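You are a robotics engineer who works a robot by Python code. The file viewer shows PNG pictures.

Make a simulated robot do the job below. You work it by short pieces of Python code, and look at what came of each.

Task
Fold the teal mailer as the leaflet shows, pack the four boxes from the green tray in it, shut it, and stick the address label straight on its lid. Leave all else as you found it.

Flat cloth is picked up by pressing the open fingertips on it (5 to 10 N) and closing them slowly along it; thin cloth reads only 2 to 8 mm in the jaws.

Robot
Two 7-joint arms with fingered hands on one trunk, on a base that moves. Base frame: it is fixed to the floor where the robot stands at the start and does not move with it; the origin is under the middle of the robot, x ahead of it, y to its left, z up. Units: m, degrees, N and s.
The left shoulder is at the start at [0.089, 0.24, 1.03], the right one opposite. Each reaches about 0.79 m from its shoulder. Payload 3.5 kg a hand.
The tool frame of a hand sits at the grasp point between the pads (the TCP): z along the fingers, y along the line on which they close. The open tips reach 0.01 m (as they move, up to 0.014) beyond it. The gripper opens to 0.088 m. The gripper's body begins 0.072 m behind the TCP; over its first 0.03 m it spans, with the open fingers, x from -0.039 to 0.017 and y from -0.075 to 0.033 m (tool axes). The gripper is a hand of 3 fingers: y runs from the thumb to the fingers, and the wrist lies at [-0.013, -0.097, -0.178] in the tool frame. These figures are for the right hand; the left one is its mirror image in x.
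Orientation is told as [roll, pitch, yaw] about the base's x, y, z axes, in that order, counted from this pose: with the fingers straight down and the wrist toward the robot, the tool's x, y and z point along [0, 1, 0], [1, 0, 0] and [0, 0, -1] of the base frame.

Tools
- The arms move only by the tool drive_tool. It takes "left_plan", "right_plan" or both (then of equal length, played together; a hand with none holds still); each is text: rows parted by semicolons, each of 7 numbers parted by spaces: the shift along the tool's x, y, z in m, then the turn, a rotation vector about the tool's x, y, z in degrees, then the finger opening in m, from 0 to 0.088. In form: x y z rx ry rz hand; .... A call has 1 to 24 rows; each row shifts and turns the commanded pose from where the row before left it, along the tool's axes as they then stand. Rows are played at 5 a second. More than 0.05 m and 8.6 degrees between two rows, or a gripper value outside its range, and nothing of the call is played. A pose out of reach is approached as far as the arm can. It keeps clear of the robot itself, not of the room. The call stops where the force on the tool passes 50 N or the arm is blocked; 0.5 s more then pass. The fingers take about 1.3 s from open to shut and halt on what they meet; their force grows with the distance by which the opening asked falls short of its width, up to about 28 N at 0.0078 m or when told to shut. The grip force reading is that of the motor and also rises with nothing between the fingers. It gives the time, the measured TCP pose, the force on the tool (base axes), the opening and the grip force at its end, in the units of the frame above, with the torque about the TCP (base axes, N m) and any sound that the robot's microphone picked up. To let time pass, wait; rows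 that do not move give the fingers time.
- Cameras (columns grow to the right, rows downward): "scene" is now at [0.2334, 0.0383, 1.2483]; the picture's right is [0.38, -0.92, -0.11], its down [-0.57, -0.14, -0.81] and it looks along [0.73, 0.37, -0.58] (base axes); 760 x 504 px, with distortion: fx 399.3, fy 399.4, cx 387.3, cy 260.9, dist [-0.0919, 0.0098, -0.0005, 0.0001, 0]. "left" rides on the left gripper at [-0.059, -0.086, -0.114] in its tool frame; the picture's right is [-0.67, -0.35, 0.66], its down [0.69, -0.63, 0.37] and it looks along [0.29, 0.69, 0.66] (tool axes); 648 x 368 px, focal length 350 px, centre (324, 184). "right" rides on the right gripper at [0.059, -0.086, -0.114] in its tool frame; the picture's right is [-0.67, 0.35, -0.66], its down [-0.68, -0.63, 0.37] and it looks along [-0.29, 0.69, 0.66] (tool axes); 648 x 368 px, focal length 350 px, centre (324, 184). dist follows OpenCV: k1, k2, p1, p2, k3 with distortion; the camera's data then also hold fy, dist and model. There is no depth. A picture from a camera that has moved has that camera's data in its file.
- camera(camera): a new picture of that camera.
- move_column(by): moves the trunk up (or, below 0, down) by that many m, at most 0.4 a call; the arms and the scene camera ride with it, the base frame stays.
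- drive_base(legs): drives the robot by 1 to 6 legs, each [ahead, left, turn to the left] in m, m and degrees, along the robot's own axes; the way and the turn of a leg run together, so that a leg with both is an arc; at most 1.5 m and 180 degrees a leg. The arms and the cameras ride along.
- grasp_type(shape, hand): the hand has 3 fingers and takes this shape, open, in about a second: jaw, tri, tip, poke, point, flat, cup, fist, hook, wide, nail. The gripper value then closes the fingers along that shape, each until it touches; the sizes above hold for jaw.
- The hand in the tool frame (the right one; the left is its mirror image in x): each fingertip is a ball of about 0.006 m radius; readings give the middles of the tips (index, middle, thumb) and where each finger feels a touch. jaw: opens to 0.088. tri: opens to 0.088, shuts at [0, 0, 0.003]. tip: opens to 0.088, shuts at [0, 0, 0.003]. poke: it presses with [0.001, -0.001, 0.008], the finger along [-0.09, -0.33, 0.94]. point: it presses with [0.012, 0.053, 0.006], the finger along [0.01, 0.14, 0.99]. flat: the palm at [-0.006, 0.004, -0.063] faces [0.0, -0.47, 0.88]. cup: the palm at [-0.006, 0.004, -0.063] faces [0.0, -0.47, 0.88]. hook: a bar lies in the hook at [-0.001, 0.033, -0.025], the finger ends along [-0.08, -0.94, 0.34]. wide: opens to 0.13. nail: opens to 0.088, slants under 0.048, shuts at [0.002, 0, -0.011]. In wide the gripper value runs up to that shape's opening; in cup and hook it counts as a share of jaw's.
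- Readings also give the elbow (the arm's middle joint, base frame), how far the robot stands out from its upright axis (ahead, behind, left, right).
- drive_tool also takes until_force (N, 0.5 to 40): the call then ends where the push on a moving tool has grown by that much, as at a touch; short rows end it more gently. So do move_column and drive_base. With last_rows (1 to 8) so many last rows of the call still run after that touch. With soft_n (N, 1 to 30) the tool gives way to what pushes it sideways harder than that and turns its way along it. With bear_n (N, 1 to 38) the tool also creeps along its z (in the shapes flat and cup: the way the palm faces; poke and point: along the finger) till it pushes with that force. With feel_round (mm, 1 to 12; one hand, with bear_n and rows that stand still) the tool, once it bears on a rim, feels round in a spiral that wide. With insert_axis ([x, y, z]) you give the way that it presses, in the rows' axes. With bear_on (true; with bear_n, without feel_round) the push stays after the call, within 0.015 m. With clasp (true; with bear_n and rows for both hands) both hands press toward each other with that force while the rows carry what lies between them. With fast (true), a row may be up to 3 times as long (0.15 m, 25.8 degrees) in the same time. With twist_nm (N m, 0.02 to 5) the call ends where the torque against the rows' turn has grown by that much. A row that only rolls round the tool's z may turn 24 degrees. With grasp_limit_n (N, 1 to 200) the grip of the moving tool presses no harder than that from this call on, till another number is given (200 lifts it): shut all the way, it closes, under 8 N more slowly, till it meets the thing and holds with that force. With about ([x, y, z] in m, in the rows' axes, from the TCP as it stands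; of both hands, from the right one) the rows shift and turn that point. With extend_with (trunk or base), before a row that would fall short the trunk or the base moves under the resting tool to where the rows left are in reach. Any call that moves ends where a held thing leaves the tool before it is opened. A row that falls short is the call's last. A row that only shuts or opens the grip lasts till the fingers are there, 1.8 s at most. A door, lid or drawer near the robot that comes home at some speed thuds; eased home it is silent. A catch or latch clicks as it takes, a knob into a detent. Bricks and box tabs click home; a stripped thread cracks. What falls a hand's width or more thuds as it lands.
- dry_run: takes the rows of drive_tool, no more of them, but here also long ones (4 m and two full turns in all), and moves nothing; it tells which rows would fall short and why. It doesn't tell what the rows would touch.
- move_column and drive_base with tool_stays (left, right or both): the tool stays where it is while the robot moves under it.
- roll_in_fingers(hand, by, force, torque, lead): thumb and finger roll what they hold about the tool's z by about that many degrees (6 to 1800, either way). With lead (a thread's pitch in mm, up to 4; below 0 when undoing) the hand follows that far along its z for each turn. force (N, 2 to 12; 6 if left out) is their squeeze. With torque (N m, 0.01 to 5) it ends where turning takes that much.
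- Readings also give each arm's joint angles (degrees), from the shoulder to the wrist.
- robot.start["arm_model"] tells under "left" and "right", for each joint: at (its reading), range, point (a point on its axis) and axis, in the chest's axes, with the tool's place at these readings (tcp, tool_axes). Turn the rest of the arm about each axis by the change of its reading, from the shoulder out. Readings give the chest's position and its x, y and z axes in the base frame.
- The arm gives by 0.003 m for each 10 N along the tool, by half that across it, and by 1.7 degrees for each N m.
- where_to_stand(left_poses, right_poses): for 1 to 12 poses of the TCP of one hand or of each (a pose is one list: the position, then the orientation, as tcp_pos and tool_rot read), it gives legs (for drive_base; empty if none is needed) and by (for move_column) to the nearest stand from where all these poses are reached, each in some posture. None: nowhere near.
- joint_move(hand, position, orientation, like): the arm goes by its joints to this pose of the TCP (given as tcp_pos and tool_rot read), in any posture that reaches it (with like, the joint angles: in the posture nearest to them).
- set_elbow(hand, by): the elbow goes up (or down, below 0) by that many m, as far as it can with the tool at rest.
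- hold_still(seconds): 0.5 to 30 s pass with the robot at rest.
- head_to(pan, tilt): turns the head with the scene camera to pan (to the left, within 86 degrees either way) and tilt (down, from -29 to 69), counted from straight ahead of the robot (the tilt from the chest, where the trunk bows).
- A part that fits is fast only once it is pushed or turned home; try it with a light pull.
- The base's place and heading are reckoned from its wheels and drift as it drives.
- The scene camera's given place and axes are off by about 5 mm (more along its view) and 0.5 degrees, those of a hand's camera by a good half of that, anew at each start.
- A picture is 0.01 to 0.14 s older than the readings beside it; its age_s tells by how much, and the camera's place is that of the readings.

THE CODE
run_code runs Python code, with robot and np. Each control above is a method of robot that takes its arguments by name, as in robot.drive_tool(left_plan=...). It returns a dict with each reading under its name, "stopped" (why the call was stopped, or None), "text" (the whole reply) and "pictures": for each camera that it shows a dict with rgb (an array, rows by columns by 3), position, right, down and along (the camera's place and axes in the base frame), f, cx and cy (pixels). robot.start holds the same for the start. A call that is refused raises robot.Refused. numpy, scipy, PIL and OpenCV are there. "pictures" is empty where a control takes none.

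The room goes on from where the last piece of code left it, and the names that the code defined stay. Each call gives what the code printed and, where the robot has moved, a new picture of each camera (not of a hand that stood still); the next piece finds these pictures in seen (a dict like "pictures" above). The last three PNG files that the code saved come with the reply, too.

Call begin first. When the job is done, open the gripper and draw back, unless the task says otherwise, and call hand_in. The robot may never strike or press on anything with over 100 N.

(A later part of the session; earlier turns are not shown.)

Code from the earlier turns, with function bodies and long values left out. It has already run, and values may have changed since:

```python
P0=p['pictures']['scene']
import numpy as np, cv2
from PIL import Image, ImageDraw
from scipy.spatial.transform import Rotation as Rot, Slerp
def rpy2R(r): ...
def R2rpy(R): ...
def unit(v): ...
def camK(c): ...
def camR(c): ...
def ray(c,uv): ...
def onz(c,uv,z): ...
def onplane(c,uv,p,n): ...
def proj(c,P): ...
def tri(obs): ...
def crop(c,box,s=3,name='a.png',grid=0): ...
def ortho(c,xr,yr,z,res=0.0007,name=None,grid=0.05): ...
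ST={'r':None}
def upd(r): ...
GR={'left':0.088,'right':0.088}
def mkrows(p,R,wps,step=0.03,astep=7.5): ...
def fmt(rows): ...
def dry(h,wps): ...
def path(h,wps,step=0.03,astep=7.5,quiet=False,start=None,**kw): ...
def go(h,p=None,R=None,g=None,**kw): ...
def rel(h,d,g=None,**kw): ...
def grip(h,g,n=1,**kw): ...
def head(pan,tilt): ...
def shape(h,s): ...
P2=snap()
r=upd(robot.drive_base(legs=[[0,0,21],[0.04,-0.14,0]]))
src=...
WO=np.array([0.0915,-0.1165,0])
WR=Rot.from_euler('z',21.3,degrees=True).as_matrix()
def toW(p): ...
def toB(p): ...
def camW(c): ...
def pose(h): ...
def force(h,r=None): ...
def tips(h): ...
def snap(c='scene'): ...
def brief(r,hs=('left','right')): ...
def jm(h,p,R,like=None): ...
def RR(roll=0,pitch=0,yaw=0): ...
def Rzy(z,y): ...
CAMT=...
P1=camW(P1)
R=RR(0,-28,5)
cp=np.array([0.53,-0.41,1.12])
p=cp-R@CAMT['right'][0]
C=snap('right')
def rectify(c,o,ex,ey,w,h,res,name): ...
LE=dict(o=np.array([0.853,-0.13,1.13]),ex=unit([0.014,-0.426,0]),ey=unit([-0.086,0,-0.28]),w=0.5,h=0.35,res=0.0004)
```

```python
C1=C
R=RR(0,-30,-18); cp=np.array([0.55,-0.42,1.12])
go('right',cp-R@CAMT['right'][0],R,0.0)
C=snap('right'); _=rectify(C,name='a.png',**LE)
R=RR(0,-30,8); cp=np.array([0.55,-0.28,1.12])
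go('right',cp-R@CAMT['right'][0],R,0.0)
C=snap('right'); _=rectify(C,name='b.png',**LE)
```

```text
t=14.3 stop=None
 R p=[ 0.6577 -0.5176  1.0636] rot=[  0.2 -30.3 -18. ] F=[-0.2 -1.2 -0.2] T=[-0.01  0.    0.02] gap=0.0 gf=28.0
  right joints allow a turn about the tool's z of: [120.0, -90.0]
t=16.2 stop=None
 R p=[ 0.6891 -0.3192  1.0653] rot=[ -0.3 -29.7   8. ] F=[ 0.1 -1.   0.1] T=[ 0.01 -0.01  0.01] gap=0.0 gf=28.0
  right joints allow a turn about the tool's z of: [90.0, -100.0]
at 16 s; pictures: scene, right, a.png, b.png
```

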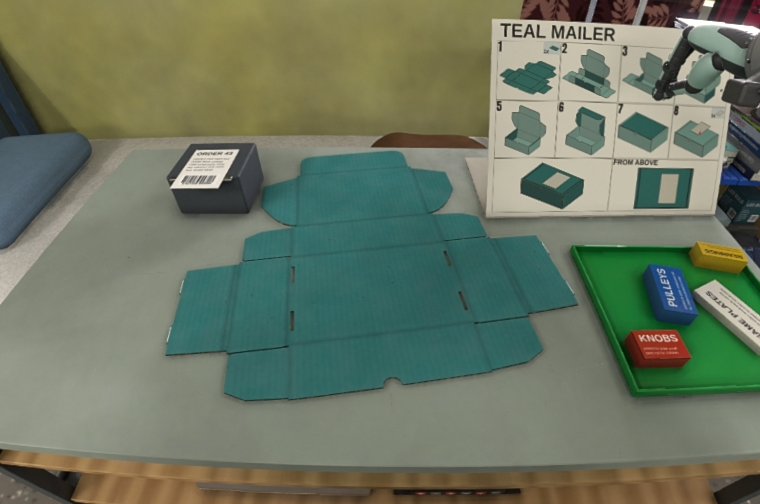

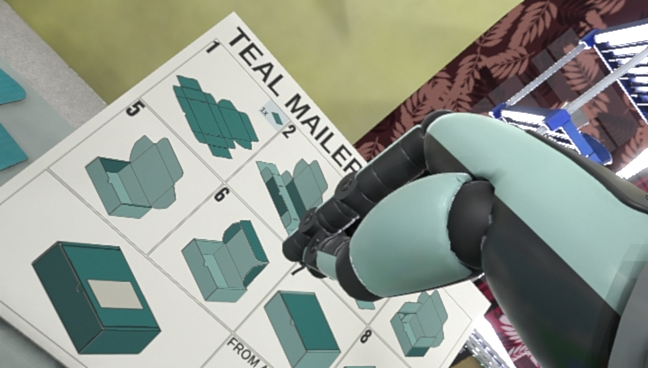

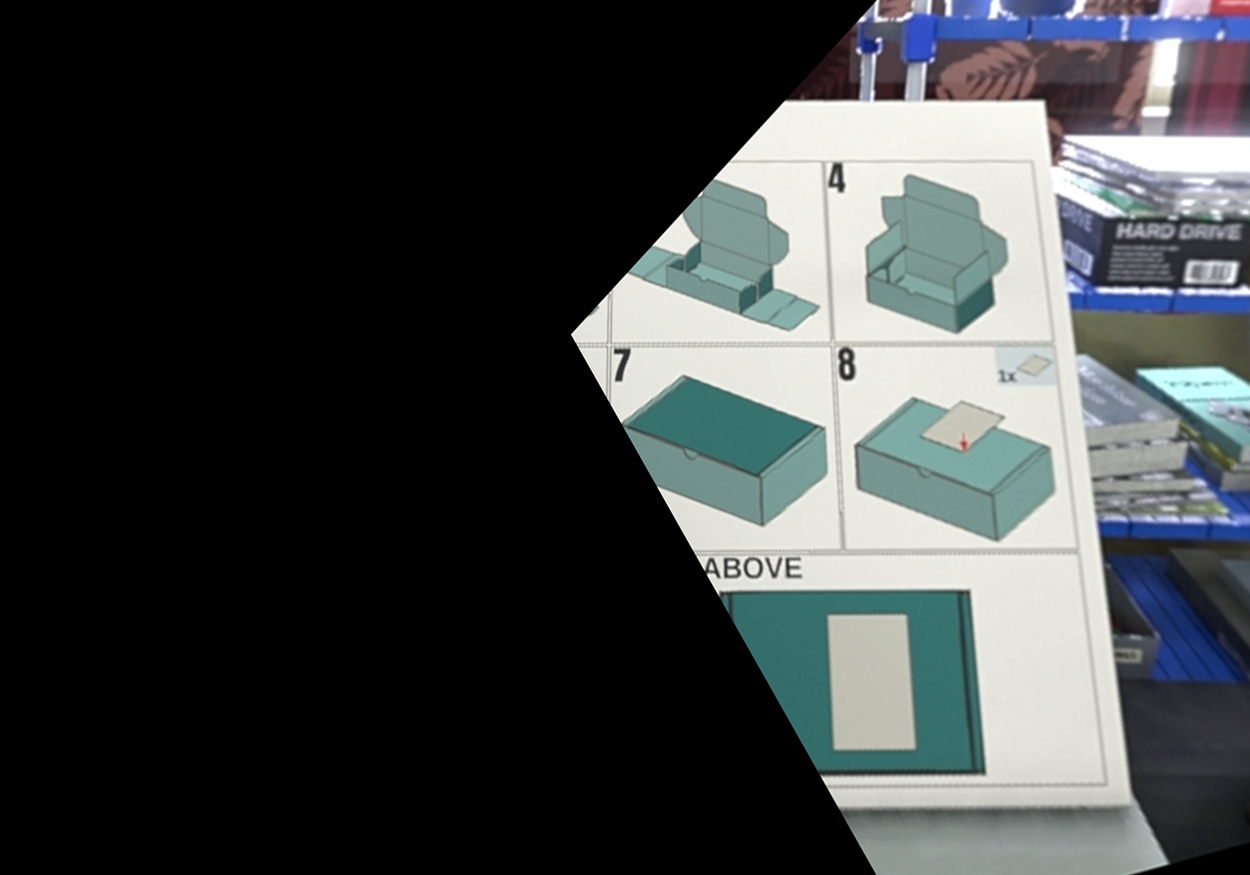

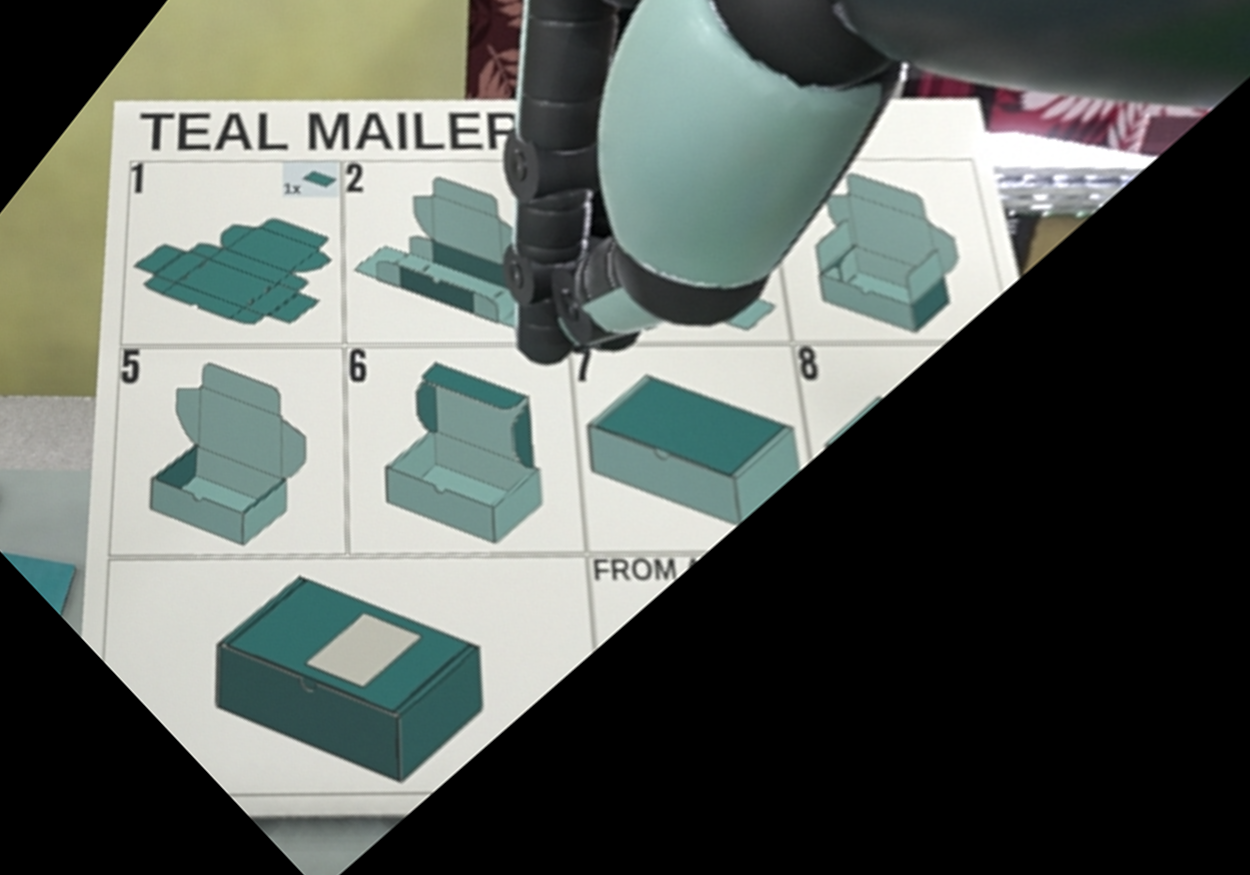

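```python
path('right',[([0.55,-0.33,1.03],RR(0,0,0),0.06),([0.47,-0.24,0.92],RR(0,0,0),0.06)])
path('left',[([0.45,0.33,0.92],RR(0,0,0),0.06)])
shape('right','nail'); shape('left','poke')
grip('right',0.03)
for h in ('left','right'): print(ST['r'][h+'_fingertips'],ST['r'][h+'_joint angles'],toW(ST['r'][h+'_elbow']))
head(0,35)
```

```text
t=19.5 stop=None
 R p=[ 0.4699 -0.2397  0.9187] rot=[ 0.3  0.  -0.1] F=[-1.5  0.4 -0.1] T=[ 0.01 -0.   -0.02] gap=0.0601 gf=0.1
  right joints allow a turn about the tool's z of: [40.0, -110.0]
t=21.9 stop=None
 L p=[0.4493 0.3309 0.923 ] rot=[-0.   0.1  0.1] F=[ 1.  -0.3  0.7] T=[-0.02 -0.02  0.  ] gap=0.061 gf=0.2
  left joints allow a turn about the tool's z of: [70.0, -80.0]
t=26.0 stop=None
 R p=[ 0.4697 -0.2395  0.9184] rot=[ 0.3 -0.1 -0.1] F=[-0.8  0.4 -0.7] T=[ 0.04  0.01 -0.02] gap=0.0273 gf=0.1
  left_mean force: [-0.03, -0.12, 0.15]
  right_mean force: [-0.01, 0.1, 0.03]
  right joints allow a turn about the tool's z of: [40.0, -110.0]
[[-0.0021, 0.0002, 0.0021], [0.0073, -0.0033, -0.0393], [-0.0059, -0.0026, -0.034]] [-12.1, 103.9, 38.5, 132.3, 98.4, -75.0, 75.0] [0.1337 0.5305 1.1035]
[[0.0023, 0.0179, -0.0115], [-0.0074, -0.003, -0.0393], [0.0016, -0.0201, -0.0121]] [64.2, 85.6, -29.6, 137.7, 99.5, -102.7, 100.4] [ 0.2451 -0.5083  1.0491]
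at 27 s; pictures: scene, right, left
```

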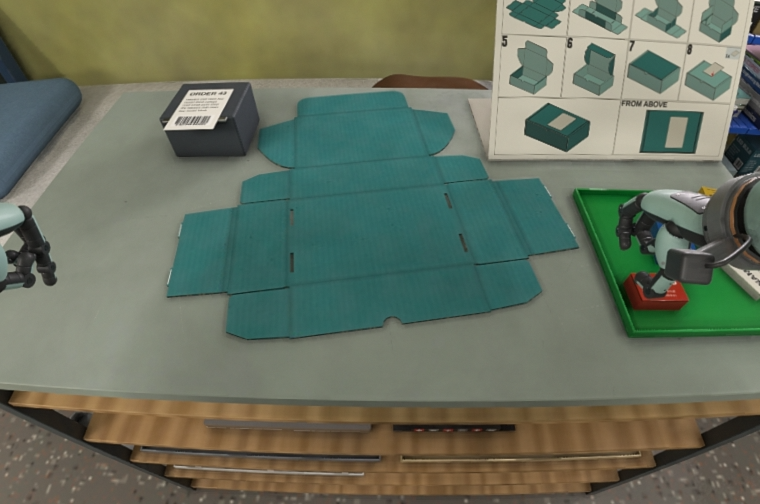

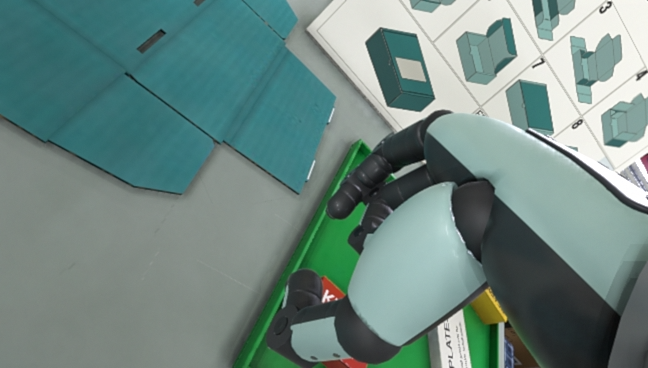

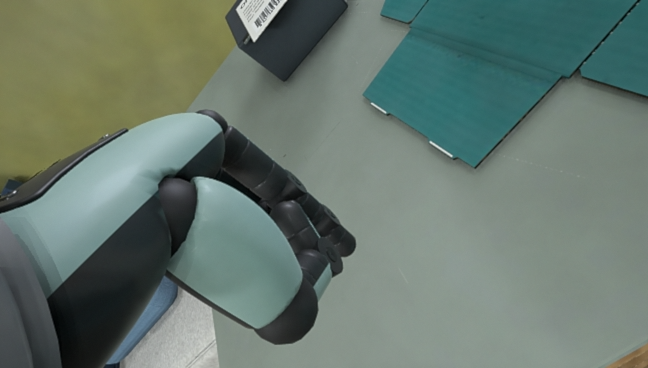

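```python
go('left',[0.45,0.33,0.85],RR())
r=go('left',[0.45,0.33,0.81],RR(),step=0.004,until_force=2)
print(r['text'])
print(tips('left'))
CL=snap('left'); crop(CL,(324,0,648,184),4,'a.png',grid=20)
```

```text
t=28.6 stop=None
 L p=[0.4485 0.3292 0.8511] rot=[-0.   0.1  0.1] F=[ 0.3 -0.6  0. ] T=[-0.02  0.04 -0.02] gap=0.0 gf=0.0
  left joints allow a turn about the tool's z of: [50.0, -70.0]
t=30.6 stop=stopped in row 8 (left hand): the force on the tool changed by as much as was asked; the commanded pose now lies on the row's line, as far along as the tool got
 L p=[0.4508 0.3288 0.8294] rot=[-0.   0.1  0.1] F=[-0.4 -0.6  1.8] T=[ 0.02 -0.01 -0.01] gap=0.0 gf=0.0
  left_touch: [[-0.0043, 0.0033, 0.0087], None, None]
  left joints allow a turn about the tool's z of: [20.0, -70.0]
  stopped in row 8 (left hand): the force on the tool changed by as much as was asked; the commanded pose now lies on the row's line, as far along as the tool got
time: 30.6
left_tcp_pos: [0.3921, 0.3536, 0.8294]
left_tool_rot: [0.0, 0.1, 21.4]
left_ft_force: [-0.2, -0.7, 1.8]
left_wrist_torque: [0.02, 0.0, -0.01]
left_finger_gap: 0.0
left_finger_force: 0.0
left_shape: poke
left_fingertips: [[-0.0028, 0.0011, 0.0033], [0.0073, -0.0033, -0.0393], [-0.0059, -0.0026, -0.034]]
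left_touch: [[-0.0043, 0.0033, 0.0087], -, -]
left_joint angles: [-20.7, 114.5, 22.6, 133.7, 68.6, -51.5, 87.5]
left_elbow: [0.056, 0.4205, 1.1367]
right_tcp_pos: [0.6162, -0.1692, 0.9183]
right_tool_rot: [0.3, 0.0, 21.2]
right_ft_force: [0.2, -0.7, -0.2]
right_wrist_torque: [0.01, 0.02, 0.01]
right_finger_gap: 0.0294
right_finger_force: 0.0
right_shape: nail
right_fingertips: [[0.0009, 0.0216, -0.0095], [-0.0084, -0.0029, -0.0398], [0.0013, -0.0219, -0.0104]]
right_joint angles: [64.2, 85.6, -29.6, 137.7, 99.5, -102.7, 100.4]
right_elbow: [0.5045, -0.501, 1.0491]
left joints allow a turn about the tool's z of: [20.0, -70.0]
trunk travel left (down, up): [-0.125, 0.33]
robot x, y, heading: [0.0914, -0.1164, 21.3]
stands out: [0.526, 0.253, 0.591, 0.572]
chest position: [0.1437, -0.0947, 1.038]
chest axes: [[0.8925, 0.3494, -0.2851], [-0.3646, 0.9312, 0.0], [0.2655, 0.1039, 0.9585]]
head pan, tilt: [0.1, 34.9]
stopped in row 8 (left hand): the force on the tool changed by as much as was asked; the commanded pose now lies on the row's line, as far along as the tool got
[[0.4519 0.326  0.8261]
 [0.4476 0.3361 0.8687]
 [0.4483 0.3229 0.8634]]
at 31 s; pictures: scene, left, a.png
```

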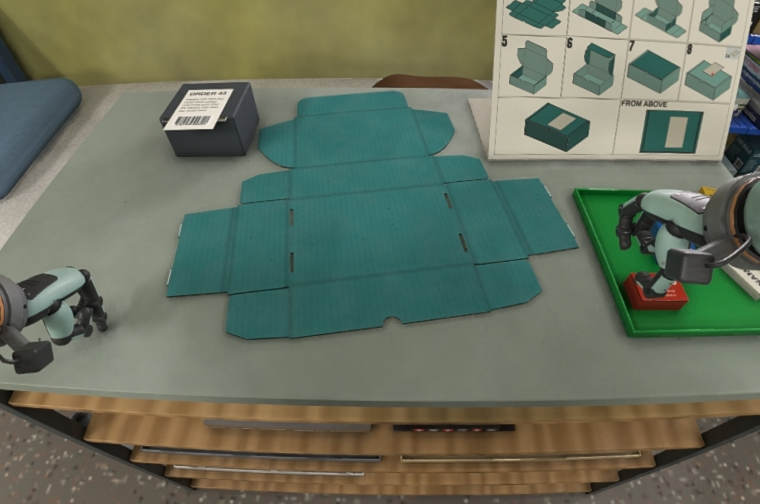

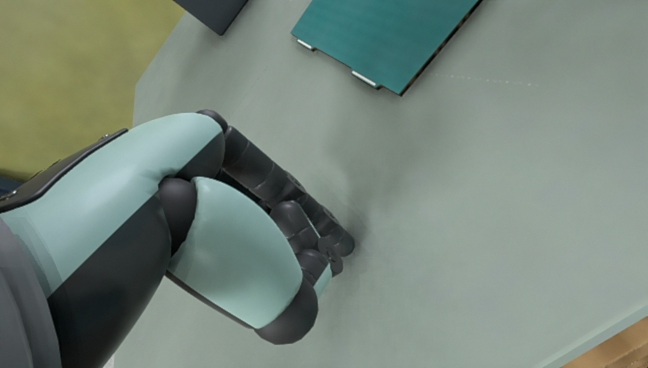

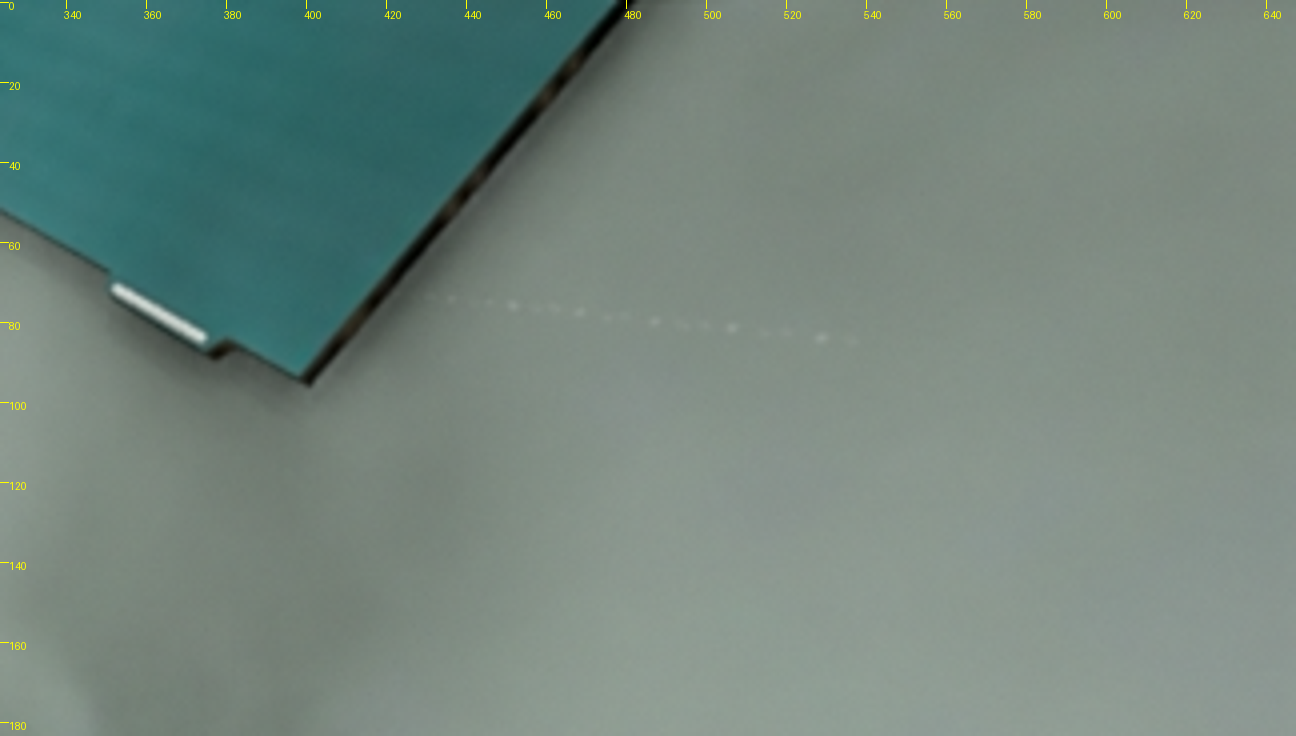

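```python
ZT=0.8203
LV=[]
go('left',[0.45,0.33,0.85],RR(),quiet=True)
go('left',[0.55,0.345,0.842],RR(0,-10,-25))
LV.append(snap('left'))
go('left',[0.56,0.32,0.96],RR(0,10,-10))
LV.append(snap('left'))
crop(LV[0],(250,0,648,230),3,'a.png',grid=20)
crop(LV[1],(250,0,648,300),3,'b.png',grid=20)
```

```text
t=33.3 stop=None
 L p=[0.5521 0.3455 0.8406] rot=[ -0.1  -9.8 -24.9] F=[ 0.4  0.  -0.1] T=[ 0.02  0.   -0.02] gap=0.0 gf=0.1
  left joints allow a turn about the tool's z of: [0.0, 0.0]
t=34.8 stop=None
 L p=[0.5583 0.3193 0.9597] rot=[ 0.1  9.7 -9.9] F=[ 0.5  0.7 -0.2] T=[-0.02 -0.    0.02] gap=0.0 gf=0.1
  left joints allow a turn about the tool's z of: [50.0, -70.0]
at 35 s; pictures: scene, left, a.png, b.png
```

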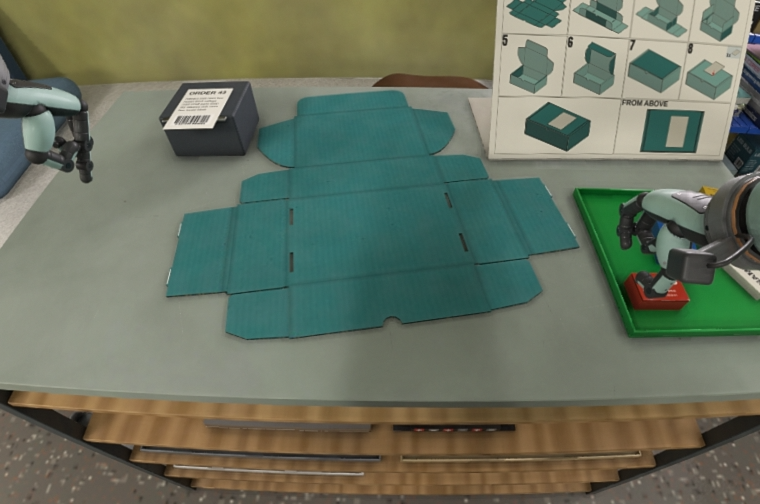

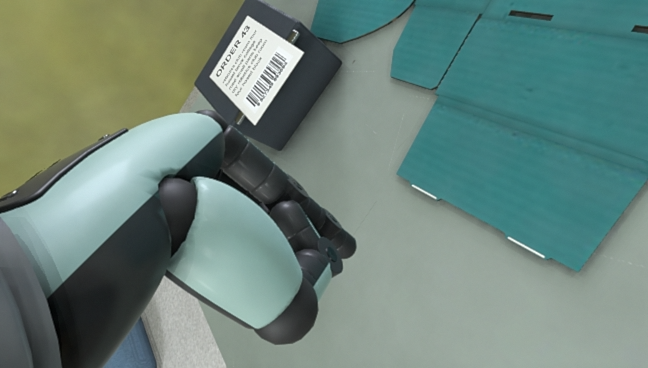

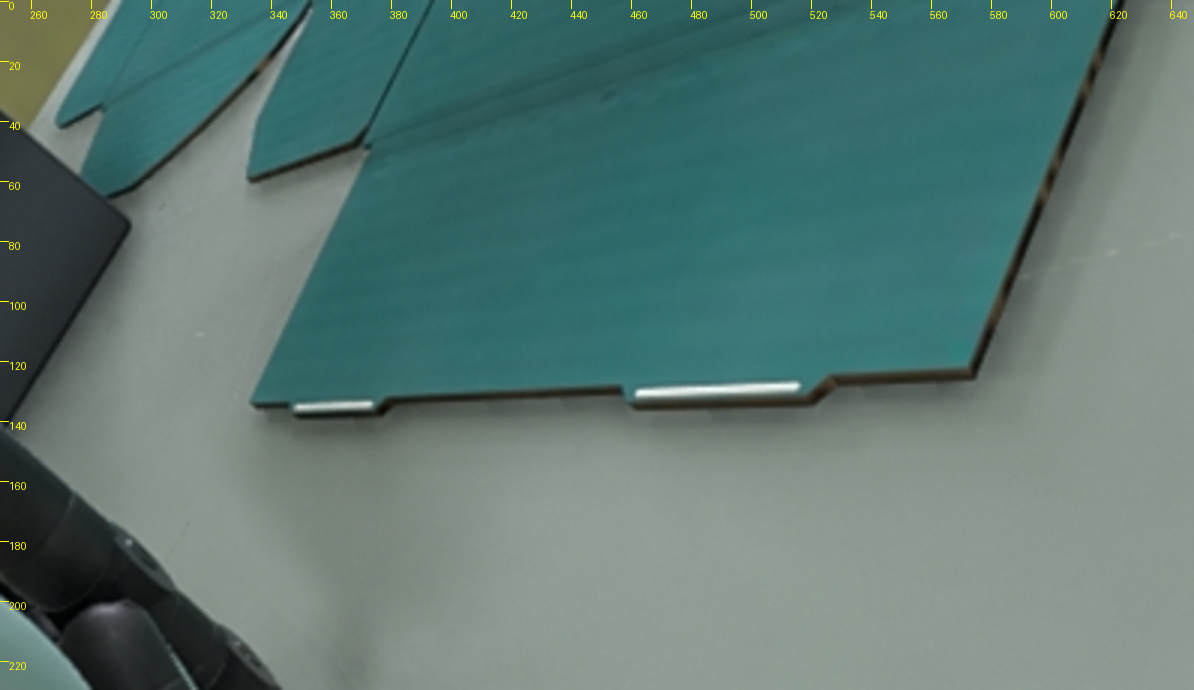

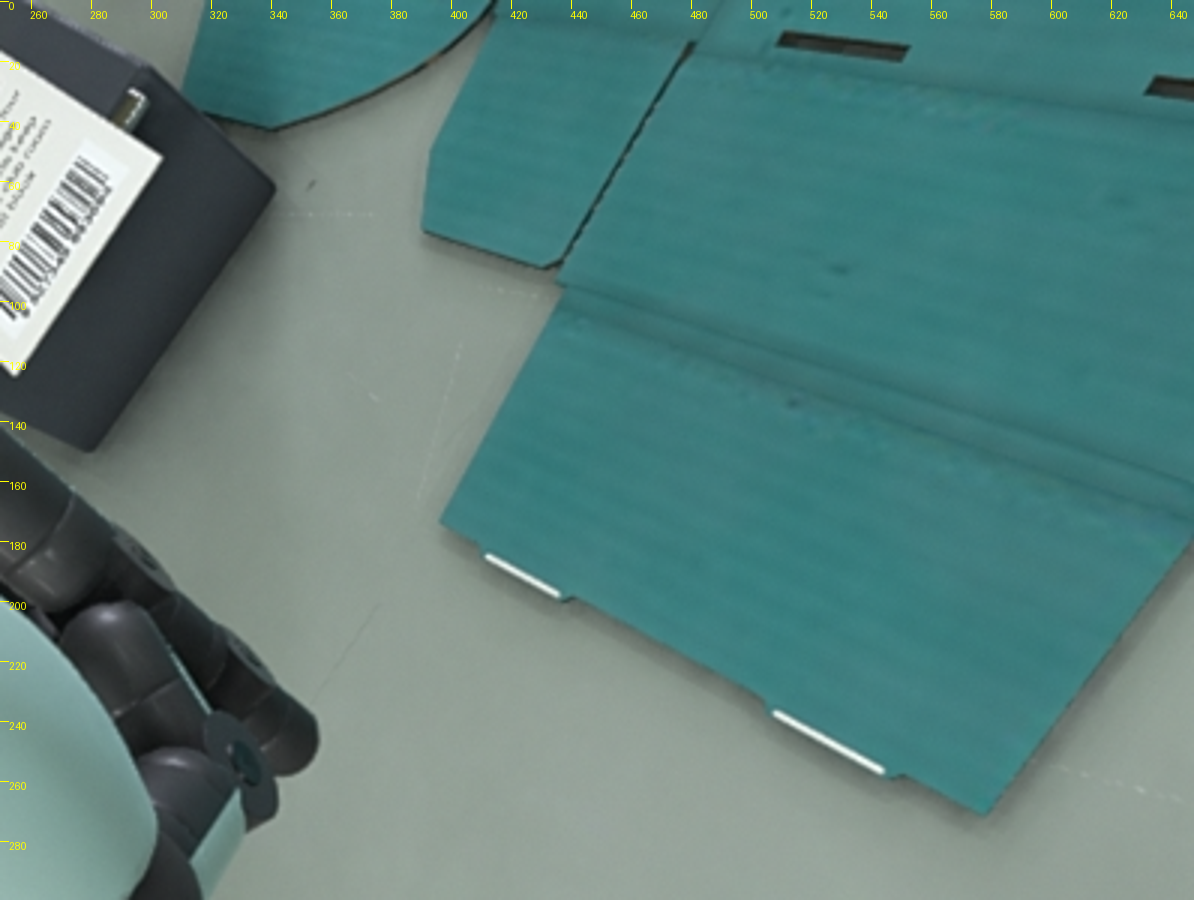

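```python
P4=snap()
def c2(box,s,x,y): return (box[0]+x/s-.5, box[1]+y/s-.5)
b=(250,0)
pts={'near corner':[(LV[0],c2(b,3,972,369)),(LV[1],c2(b,3,986,815)),(CL,c2((324,0),4,303,376))],
'far corner':[(LV[0],c2(b,3,250,403)),(LV[1],c2(b,3,439,521))],
'spine far':[(LV[0],c2(b,3,362,146)),(LV[1],c2(b,3,554,281))],
'ear corner':[(LV[0],c2(b,3,246,177)),(LV[1],c2(b,3,422,230))],
'block corner':[(LV[0],c2(b,3,131,226)),(LV[1],c2(b,3,276,188))],
}
for k,v in pts.items():
    p,e=tri(v); print(k,p,e,proj(P4,p))
print(proj(P4,tips('left')),proj(P4,tips('right')))
print(proj(LV[1],tips('left')))
crop(P4,(140,70,600,360),3,'a.png',grid=20)
```

```text
near corner [0.4976 0.2643 0.8233] [0.001, 0.0008, 0.0009] [[175.6003 291.115 ]]
far corner [0.6393 0.2849 0.8227] [0.0002, 0.0002] [[194.0039 210.6814]]
spine far [0.6577 0.2113 0.8229] [0.0001, 0.0001] [[245.7393 201.4122]]
ear corner [0.7076 0.2165 0.8241] [0.0002, 0.0002] [[249.6285 178.7203]]
block corner [0.7768 0.2275 0.8217] [0.0001, 0.0001] [[252.8375 152.9647]]
[[ 99.8819 176.2269]
 [ 73.7768 141.5026]
 [ 86.56   146.7377]] [[625.1163 239.5637]
 [658.4038 237.994 ]
 [641.2208 273.2276]]
[[347.5474 246.6679]
 [261.2342 241.7767]
 [294.6821 221.0002]]
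at 35 s; pictures: a.png
```

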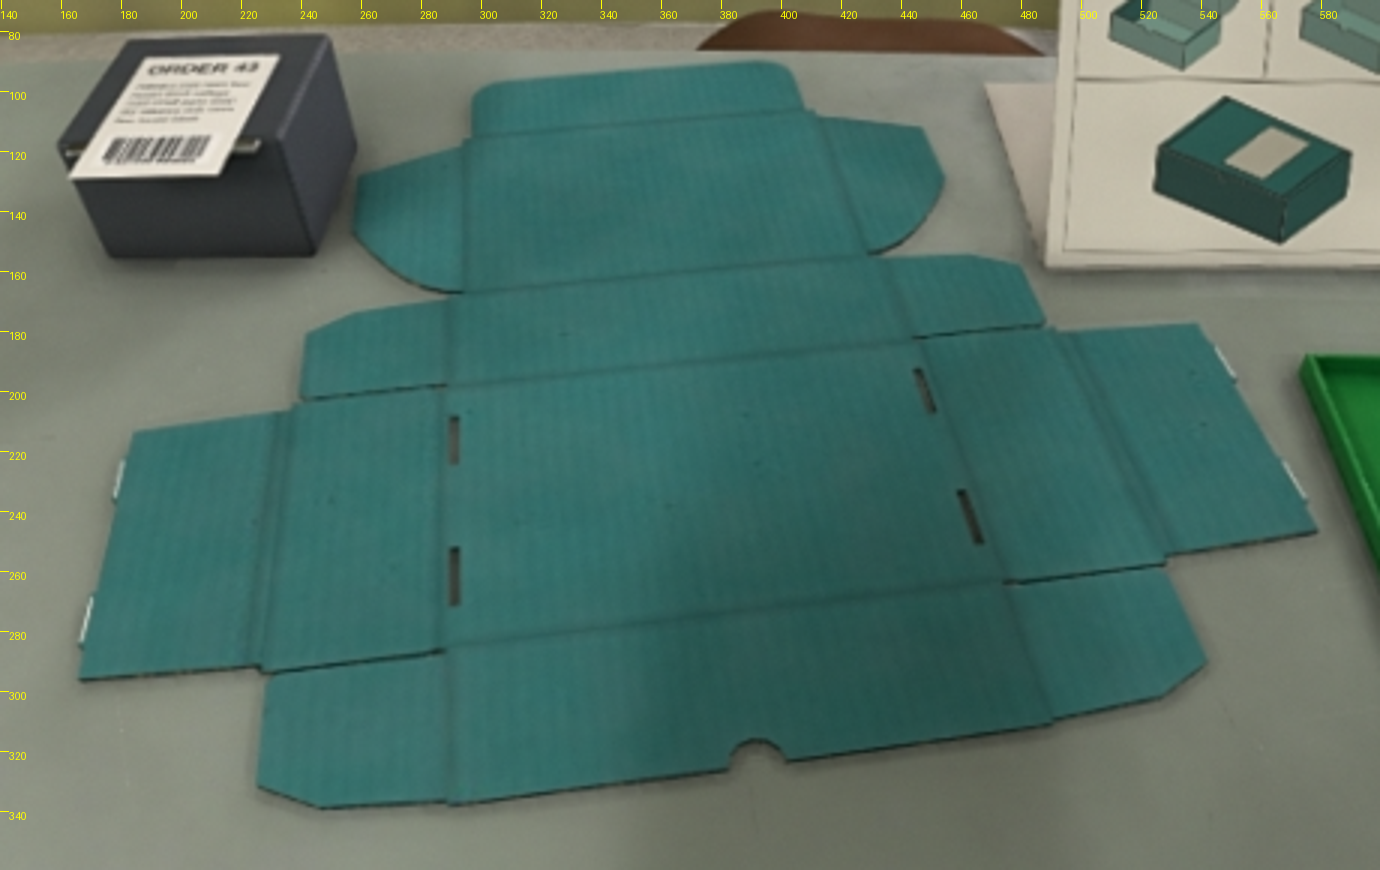

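```python
shape('right','poke')
CAL=[]
def calpose(h,p,R):
    go(h,p,R,quiet=True)
    upd(robot.hold_still(seconds=0.5))
    CAL.append((h,snap(),tips(h)[0],snap(h),pose(h)))
for p,R in [([0.56,0.32,0.96],RR(0,10,-10)),([0.68,0.2,0.86],RR(0,0,-20)),([0.72,0.06,1.0],RR(0,0,-30)),([0.50,0.08,0.86],RR(0,10,-40))]:
    calpose('left',p,R)
go('left',[0.5,0.33,0.95],RR(0,10,-20),quiet=True)
for p,R in [([0.47,-0.2,0.88],RR(0,10,20)),([0.68,-0.2,0.88],RR(0,0,20)),([0.80,0.0,0.87],RR(0,0,30)),([0.52,-0.06,0.98],RR(0,10,40))]:
    calpose('right',p,R)
def sheet(items,name,half=20,s=8,cols=4):
    W=2*half*s; im=Image.new('RGB',(W*cols,W*(-(-len(items)//cols))))
    for i,(c,uv) in enumerate(items):
        x,y=int(round(uv[0])),int(round(uv[1]))
        t=Image.fromarray(np.clip((c['rgb']/255.)**0.6*255,0,255).astype('u1')).crop((x-half,y-half,x+half,y+half)).resize((W,W),Image.BICUBIC)
        d=ImageDraw.Draw(t); X=(uv[0]-x+half+.5)*s; Y=(uv[1]-y+half+.5)*s
        d.line([(X-6,Y),(X+6,Y)],fill='red'); d.line([(X,Y-6),(X,Y+6)],fill='red'); d.text((2,2),'%d: %.1f %.1f'%(i,uv[0],uv[1]),fill='yellow')
        im.paste(t,(W*(i%cols),W*(i//cols)))
    im.save(name)
sheet([(c[1],proj(c[1],c[2])[0]) for c in CAL],'a.png')
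```

```text
at 54 s; pictures: scene, right, left, a.png
```

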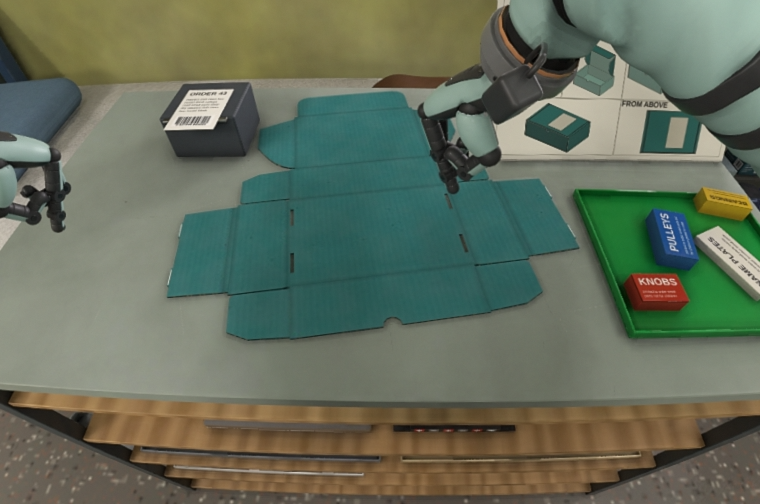

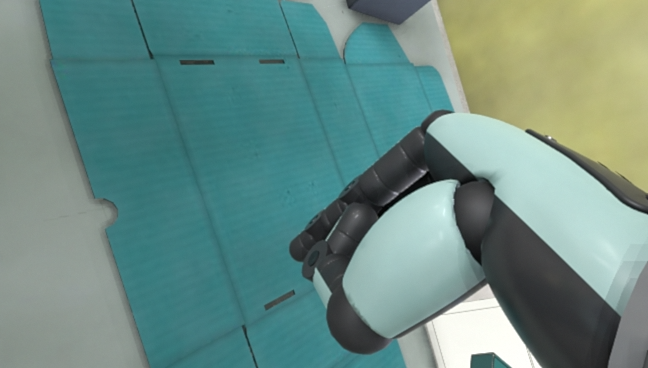

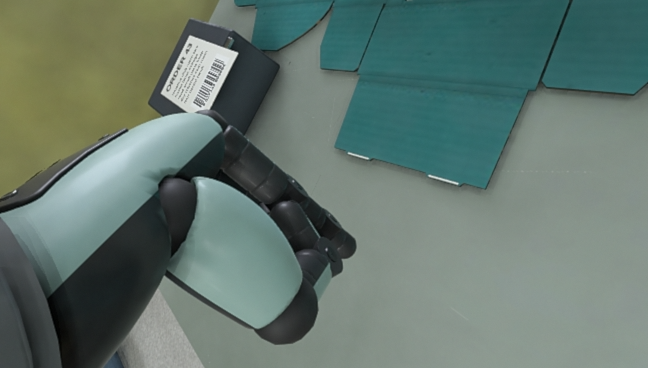

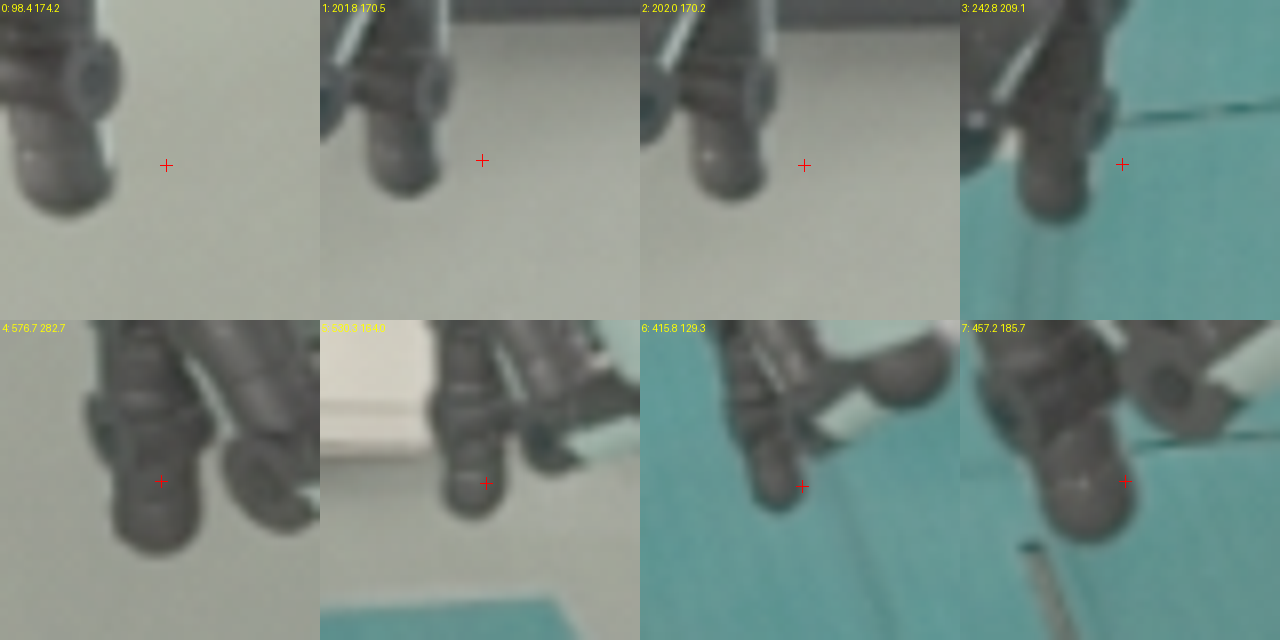

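```python
for c in CAL: print(c[0],c[4][0],R2rpy(c[4][1]))
from scipy.optimize import least_squares
obsXY=[(66,168),(405-320,164),(730-640,167),(1054-960,188),(157,511-320),(473-320,488-320),(778-640,487-320),(1088-960,497-320)]
OB=[]
for c,(X,Y) in zip(CAL,obsXY):
    uv=proj(c[1],c[2])[0]; x,y=int(round(uv[0])),int(round(uv[1]))
    OB.append((X/8-.5+x-20,Y/8-.5+y-20))
def adj(c,x):
    d=dict(c); M=camR(c)
    d['position']=c['position']+M.T@x[:3]
    M2=Rot.from_rotvec(x[3:6]).as_matrix()@M
    d['right'],d['down'],d['along']=M2
    return d
def res(x):
    r=[proj(adj(c[1],x),c[2])[0]-o for c,o in zip(CAL,OB)]
    return np.concatenate(r+[x[:3]/0.01,x[3:]/0.02])
s=least_squares(res,np.zeros(6)); print(s.x[:3],np.degrees(s.x[3:])); print(res(s.x)[:16].reshape(-1,2))
XS=s.x
```

```text
left [0.5588 0.3195 0.9618] [  0.   10.3 -10. ]
left [0.6374 0.2463 0.8969] [ -0.3   3.6 -16.3]
left [0.6364 0.2452 0.8982] [ -0.3   3.6 -16.3]
left [0.5822 0.1827 0.8867] [  0.5   5.9 -25.5]
right [ 0.4715 -0.2007  0.8807] [ 0.2 10.1 20. ]
right [ 0.6788 -0.1993  0.8809] [-0.2  0.  20.1]
right [ 0.7769 -0.0423  0.8704] [-0.2  0.1 27.7]
right [ 0.5163 -0.0634  0.9804] [-0.2  9.9 39.9]
[ 0.0052 -0.0032  0.0115] [-0.0504 -0.1381  0.0522]
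[[-0.399   0.5478]
 [ 0.6749  0.1744]
 [ 0.2481  0.4385]
 [-0.0269 -1.3157]
 [-0.2013  0.439 ]
 [-0.0311  0.2465]
 [-0.5954 -0.1384]
 [ 0.2992 -0.4049]]
at 54 s; pictures: none, as the robot has not moved
```

```python
src=r'''
CORR={'scene':XS,'left':np.zeros(6),'right':np.zeros(6)}
def snap(c='scene'): 
    d=adj(camW(robot.camera(camera=c)['pictures'][c]),CORR[c]); d['name']=c; return d
def path(h,wps,step=0.03,astep=7.5,quiet=False,start=None,**kw):
    p,R=pose(h) if start is None else start
    rows=mkrows(p,R,wps,step,astep)
    for i in range(0,len(rows),24):
        r=upd(robot.drive_tool(**{h+'_plan':fmt(rows[i:i+24])},**kw))
        GR[h]=rows[i:i+24][-1][6]
        if r['stopped']: break
    if not quiet or r['stopped']: brief(r,(h,))
    return r
'''
open('h4.py','w').write(src); exec(src)
for h in ('left','right'): print(ST['r'][h+'_joint angles'],toW(ST['r'][h+'_elbow']))
print(dry('left',[([0.68,0.2,0.86],RR(0,0,-20),0)]))
print(dry('left',[([0.58,0.03,0.84],RR(0,0,-45),0)]))
print(dry('left',[([0.58,0.03,0.84],RR(0,20,-45),0)]))
print(dry('right',[([0.80,0.0,0.87],RR(0,0,30),0)]))
```

```text
[-42.7, 119.3, 66.5, 107.5, 124.4, -70.0, 34.6] [0.1839 0.4954 1.1565]
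[93.6, 49.0, -41.5, 107.0, 118.3, -116.7, 73.1] [ 0.3918 -0.3586  1.0454]
left hand would fall short: row 1 (row 1: joint 1, 2 at its end (1 is at the shoulder); short by 0.066 m and 3.0 degrees; another posture of the arm reaches the last pose; with extend_with the robot looks for a place from which the rows are in reach)
left fingertips at the last pose, as now bent (base frame): [[0.653, 0.314, 0.858], [0.649, 0.323, 0.899], [0.65, 0.311, 0.895]]
left hand would fall short: row 1 (row 1: joint 1, 2 at its end (1 is at the shoulder); short by 0.125 m and 10.0 degrees; another posture of the arm reaches the last pose; with extend_with the robot looks for a place from which the rows are in reach)
left fingertips at the last pose, as now bent (base frame): [[0.621, 0.12, 0.839], [0.622, 0.129, 0.88], [0.617, 0.118, 0.875]]
left hand would fall short: row 1 (row 1: joint 1, 2 at its end (1 is at the shoulder); short by 0.163 m and 13.0 degrees; another posture of the arm reaches the last pose; with extend_with the robot looks for a place from which the rows are in reach)
left fingertips at the last pose, as now bent (base frame): [[0.621, 0.12, 0.839], [0.634, 0.124, 0.879], [0.628, 0.113, 0.874]]
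right hand would fall short: row 1 (row 1: the arm is stretched; short by 0.051 m and 2.0 degrees; the last pose is in reach with the trunk moved by -0.1 m; with extend_with the robot looks for a place from which the rows are in reach)
right fingertips at the last pose, as now bent (base frame): [[0.834, 0.177, 0.868], [0.84, 0.168, 0.911], [0.831, 0.177, 0.905]]
at 54 s; pictures: scene
```

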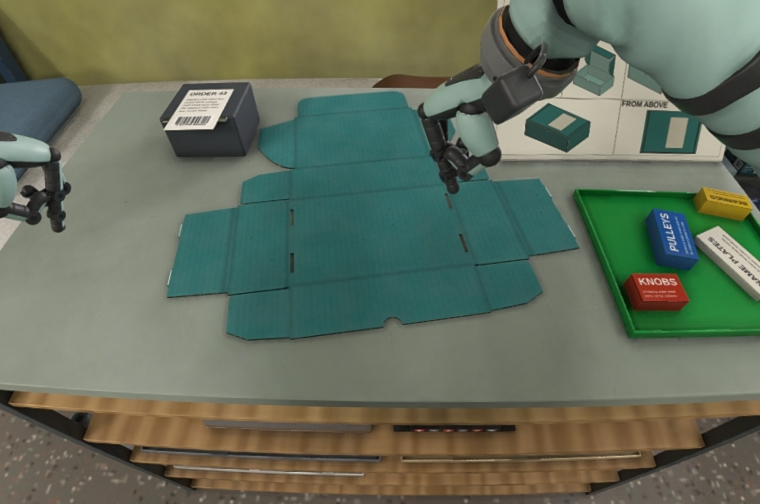

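```python
src=r'''
AM=robot.start['arm_model']
def chest():
    r=ST['r']; return toW(r['chest position']), WR.T@np.array(r['chest axes']).T
def fk(h,q,ch=None):
    m=AM[h]; cp,cR=ch or chest()
    Rm=np.eye(3); t=np.zeros(3); pts=[];axs=[]
    for i in range(7):
        a=np.array(m['axis'][i]); p=np.array(m['point'][i])
        pts.append(cR@(Rm@p+t)+cp); axs.append(cR@Rm@a)
        Ri=Rot.from_rotvec(unit(a)*np.radians(q[i]-m['at'][i])).as_matrix()
        t=t+Rm@(p-Ri@p); Rm=Rm@Ri
    return cR@(Rm@np.array(m['tcp'])+t)+cp, cR@Rm@np.array(m['tool_axes']).T, np.array(pts), np.array(axs)
QN=np.array([65,65,-35,105,105,-100,70.])
def ik(h,p,R,q0=None,ch=None,w=0.02):
    lim=np.array(AM[h]['range']); q=np.array(QN if q0 is None else q0,float); ch=ch or chest(); qn=q.copy()
    for it in range(60):
        P,Q,pts,axs=fk(h,q,ch)
        e=np.concatenate([np.array(p)-P,0.2*Rot.from_matrix(R@Q.T).as_rotvec()])
        J=np.concatenate([np.cross(axs,P-pts).T,0.2*axs.T])
        Ji=J.T@np.linalg.inv(J@J.T+1e-4*np.eye(6))
        dq=np.degrees(Ji@e)+(np.eye(7)-Ji@J)@((qn-q)*(0.1 if it<40 else 0))
        dq*=min(1,15/np.abs(dq).max()); q=np.clip(q+dq,lim[:,0]+3,lim[:,1]-3)
    return q.round(0), round(float(np.linalg.norm(e[:3])),4), round(float(np.degrees(np.linalg.norm(e[3:])/0.2)),1), pts[3].round(2)
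def Q(h): return np.array(ST['r'][h+'_joint angles'])
'''
open('h5.py','w').write(src); exec(src)
for h in ('left','right'):
    P,Rq,_,_=fk(h,Q(h)); print(P,pose(h)[0],R2rpy(Rq))
go('right',[0.52,-0.25,0.98],RR(0,0,10))
q=ik('left',[0.52,0.27,0.98],RR(0,0,-10)); print(q)
jm('left',[0.52,0.27,0.98],RR(0,0,-10),like=q[0])
P5=snap()
ortho(P5,(0.33,1.02),(-0.33,0.42),0.8223,res=0.0005,name='a.png')
```

```text
[0.496  0.3297 0.9521] [0.4998 0.3291 0.9482] [ -0.039    9.69   -20.3392]
[ 0.5132 -0.0625  0.9839] [ 0.5163 -0.0634  0.9804] [-0.258   9.8419 39.8486]
t=55.9 stop=None
 R p=[ 0.5212 -0.2495  0.9806] rot=[ 0.1  0.4 10.3] F=[ 0.3 -0.4  0.7] T=[-0.03  0.01  0.01] gap=0.0 gf=0.1
  right joints allow a turn about the tool's z of: [70.0, -90.0]
(array([  68.,   83.,  -23.,  120.,  109., -101.,   74.]), 0.0, 0.0, array([0.26, 0.5 , 1.05]))
t=59.0 stop=None
 L p=[0.5207 0.2706 0.979 ] rot=[ 0.   0.4 -9.9] F=[0.3 0.3 0.7] T=[-0.01  0.03  0.01] gap=0.0 gf=0.1
  q [69.4, 84.7, -24.8, 120.6, 109.9, -100.1, 74.1] elbow [0.2535 0.5035 1.0573]
at 59 s; pictures: scene, right, left, a.png
```

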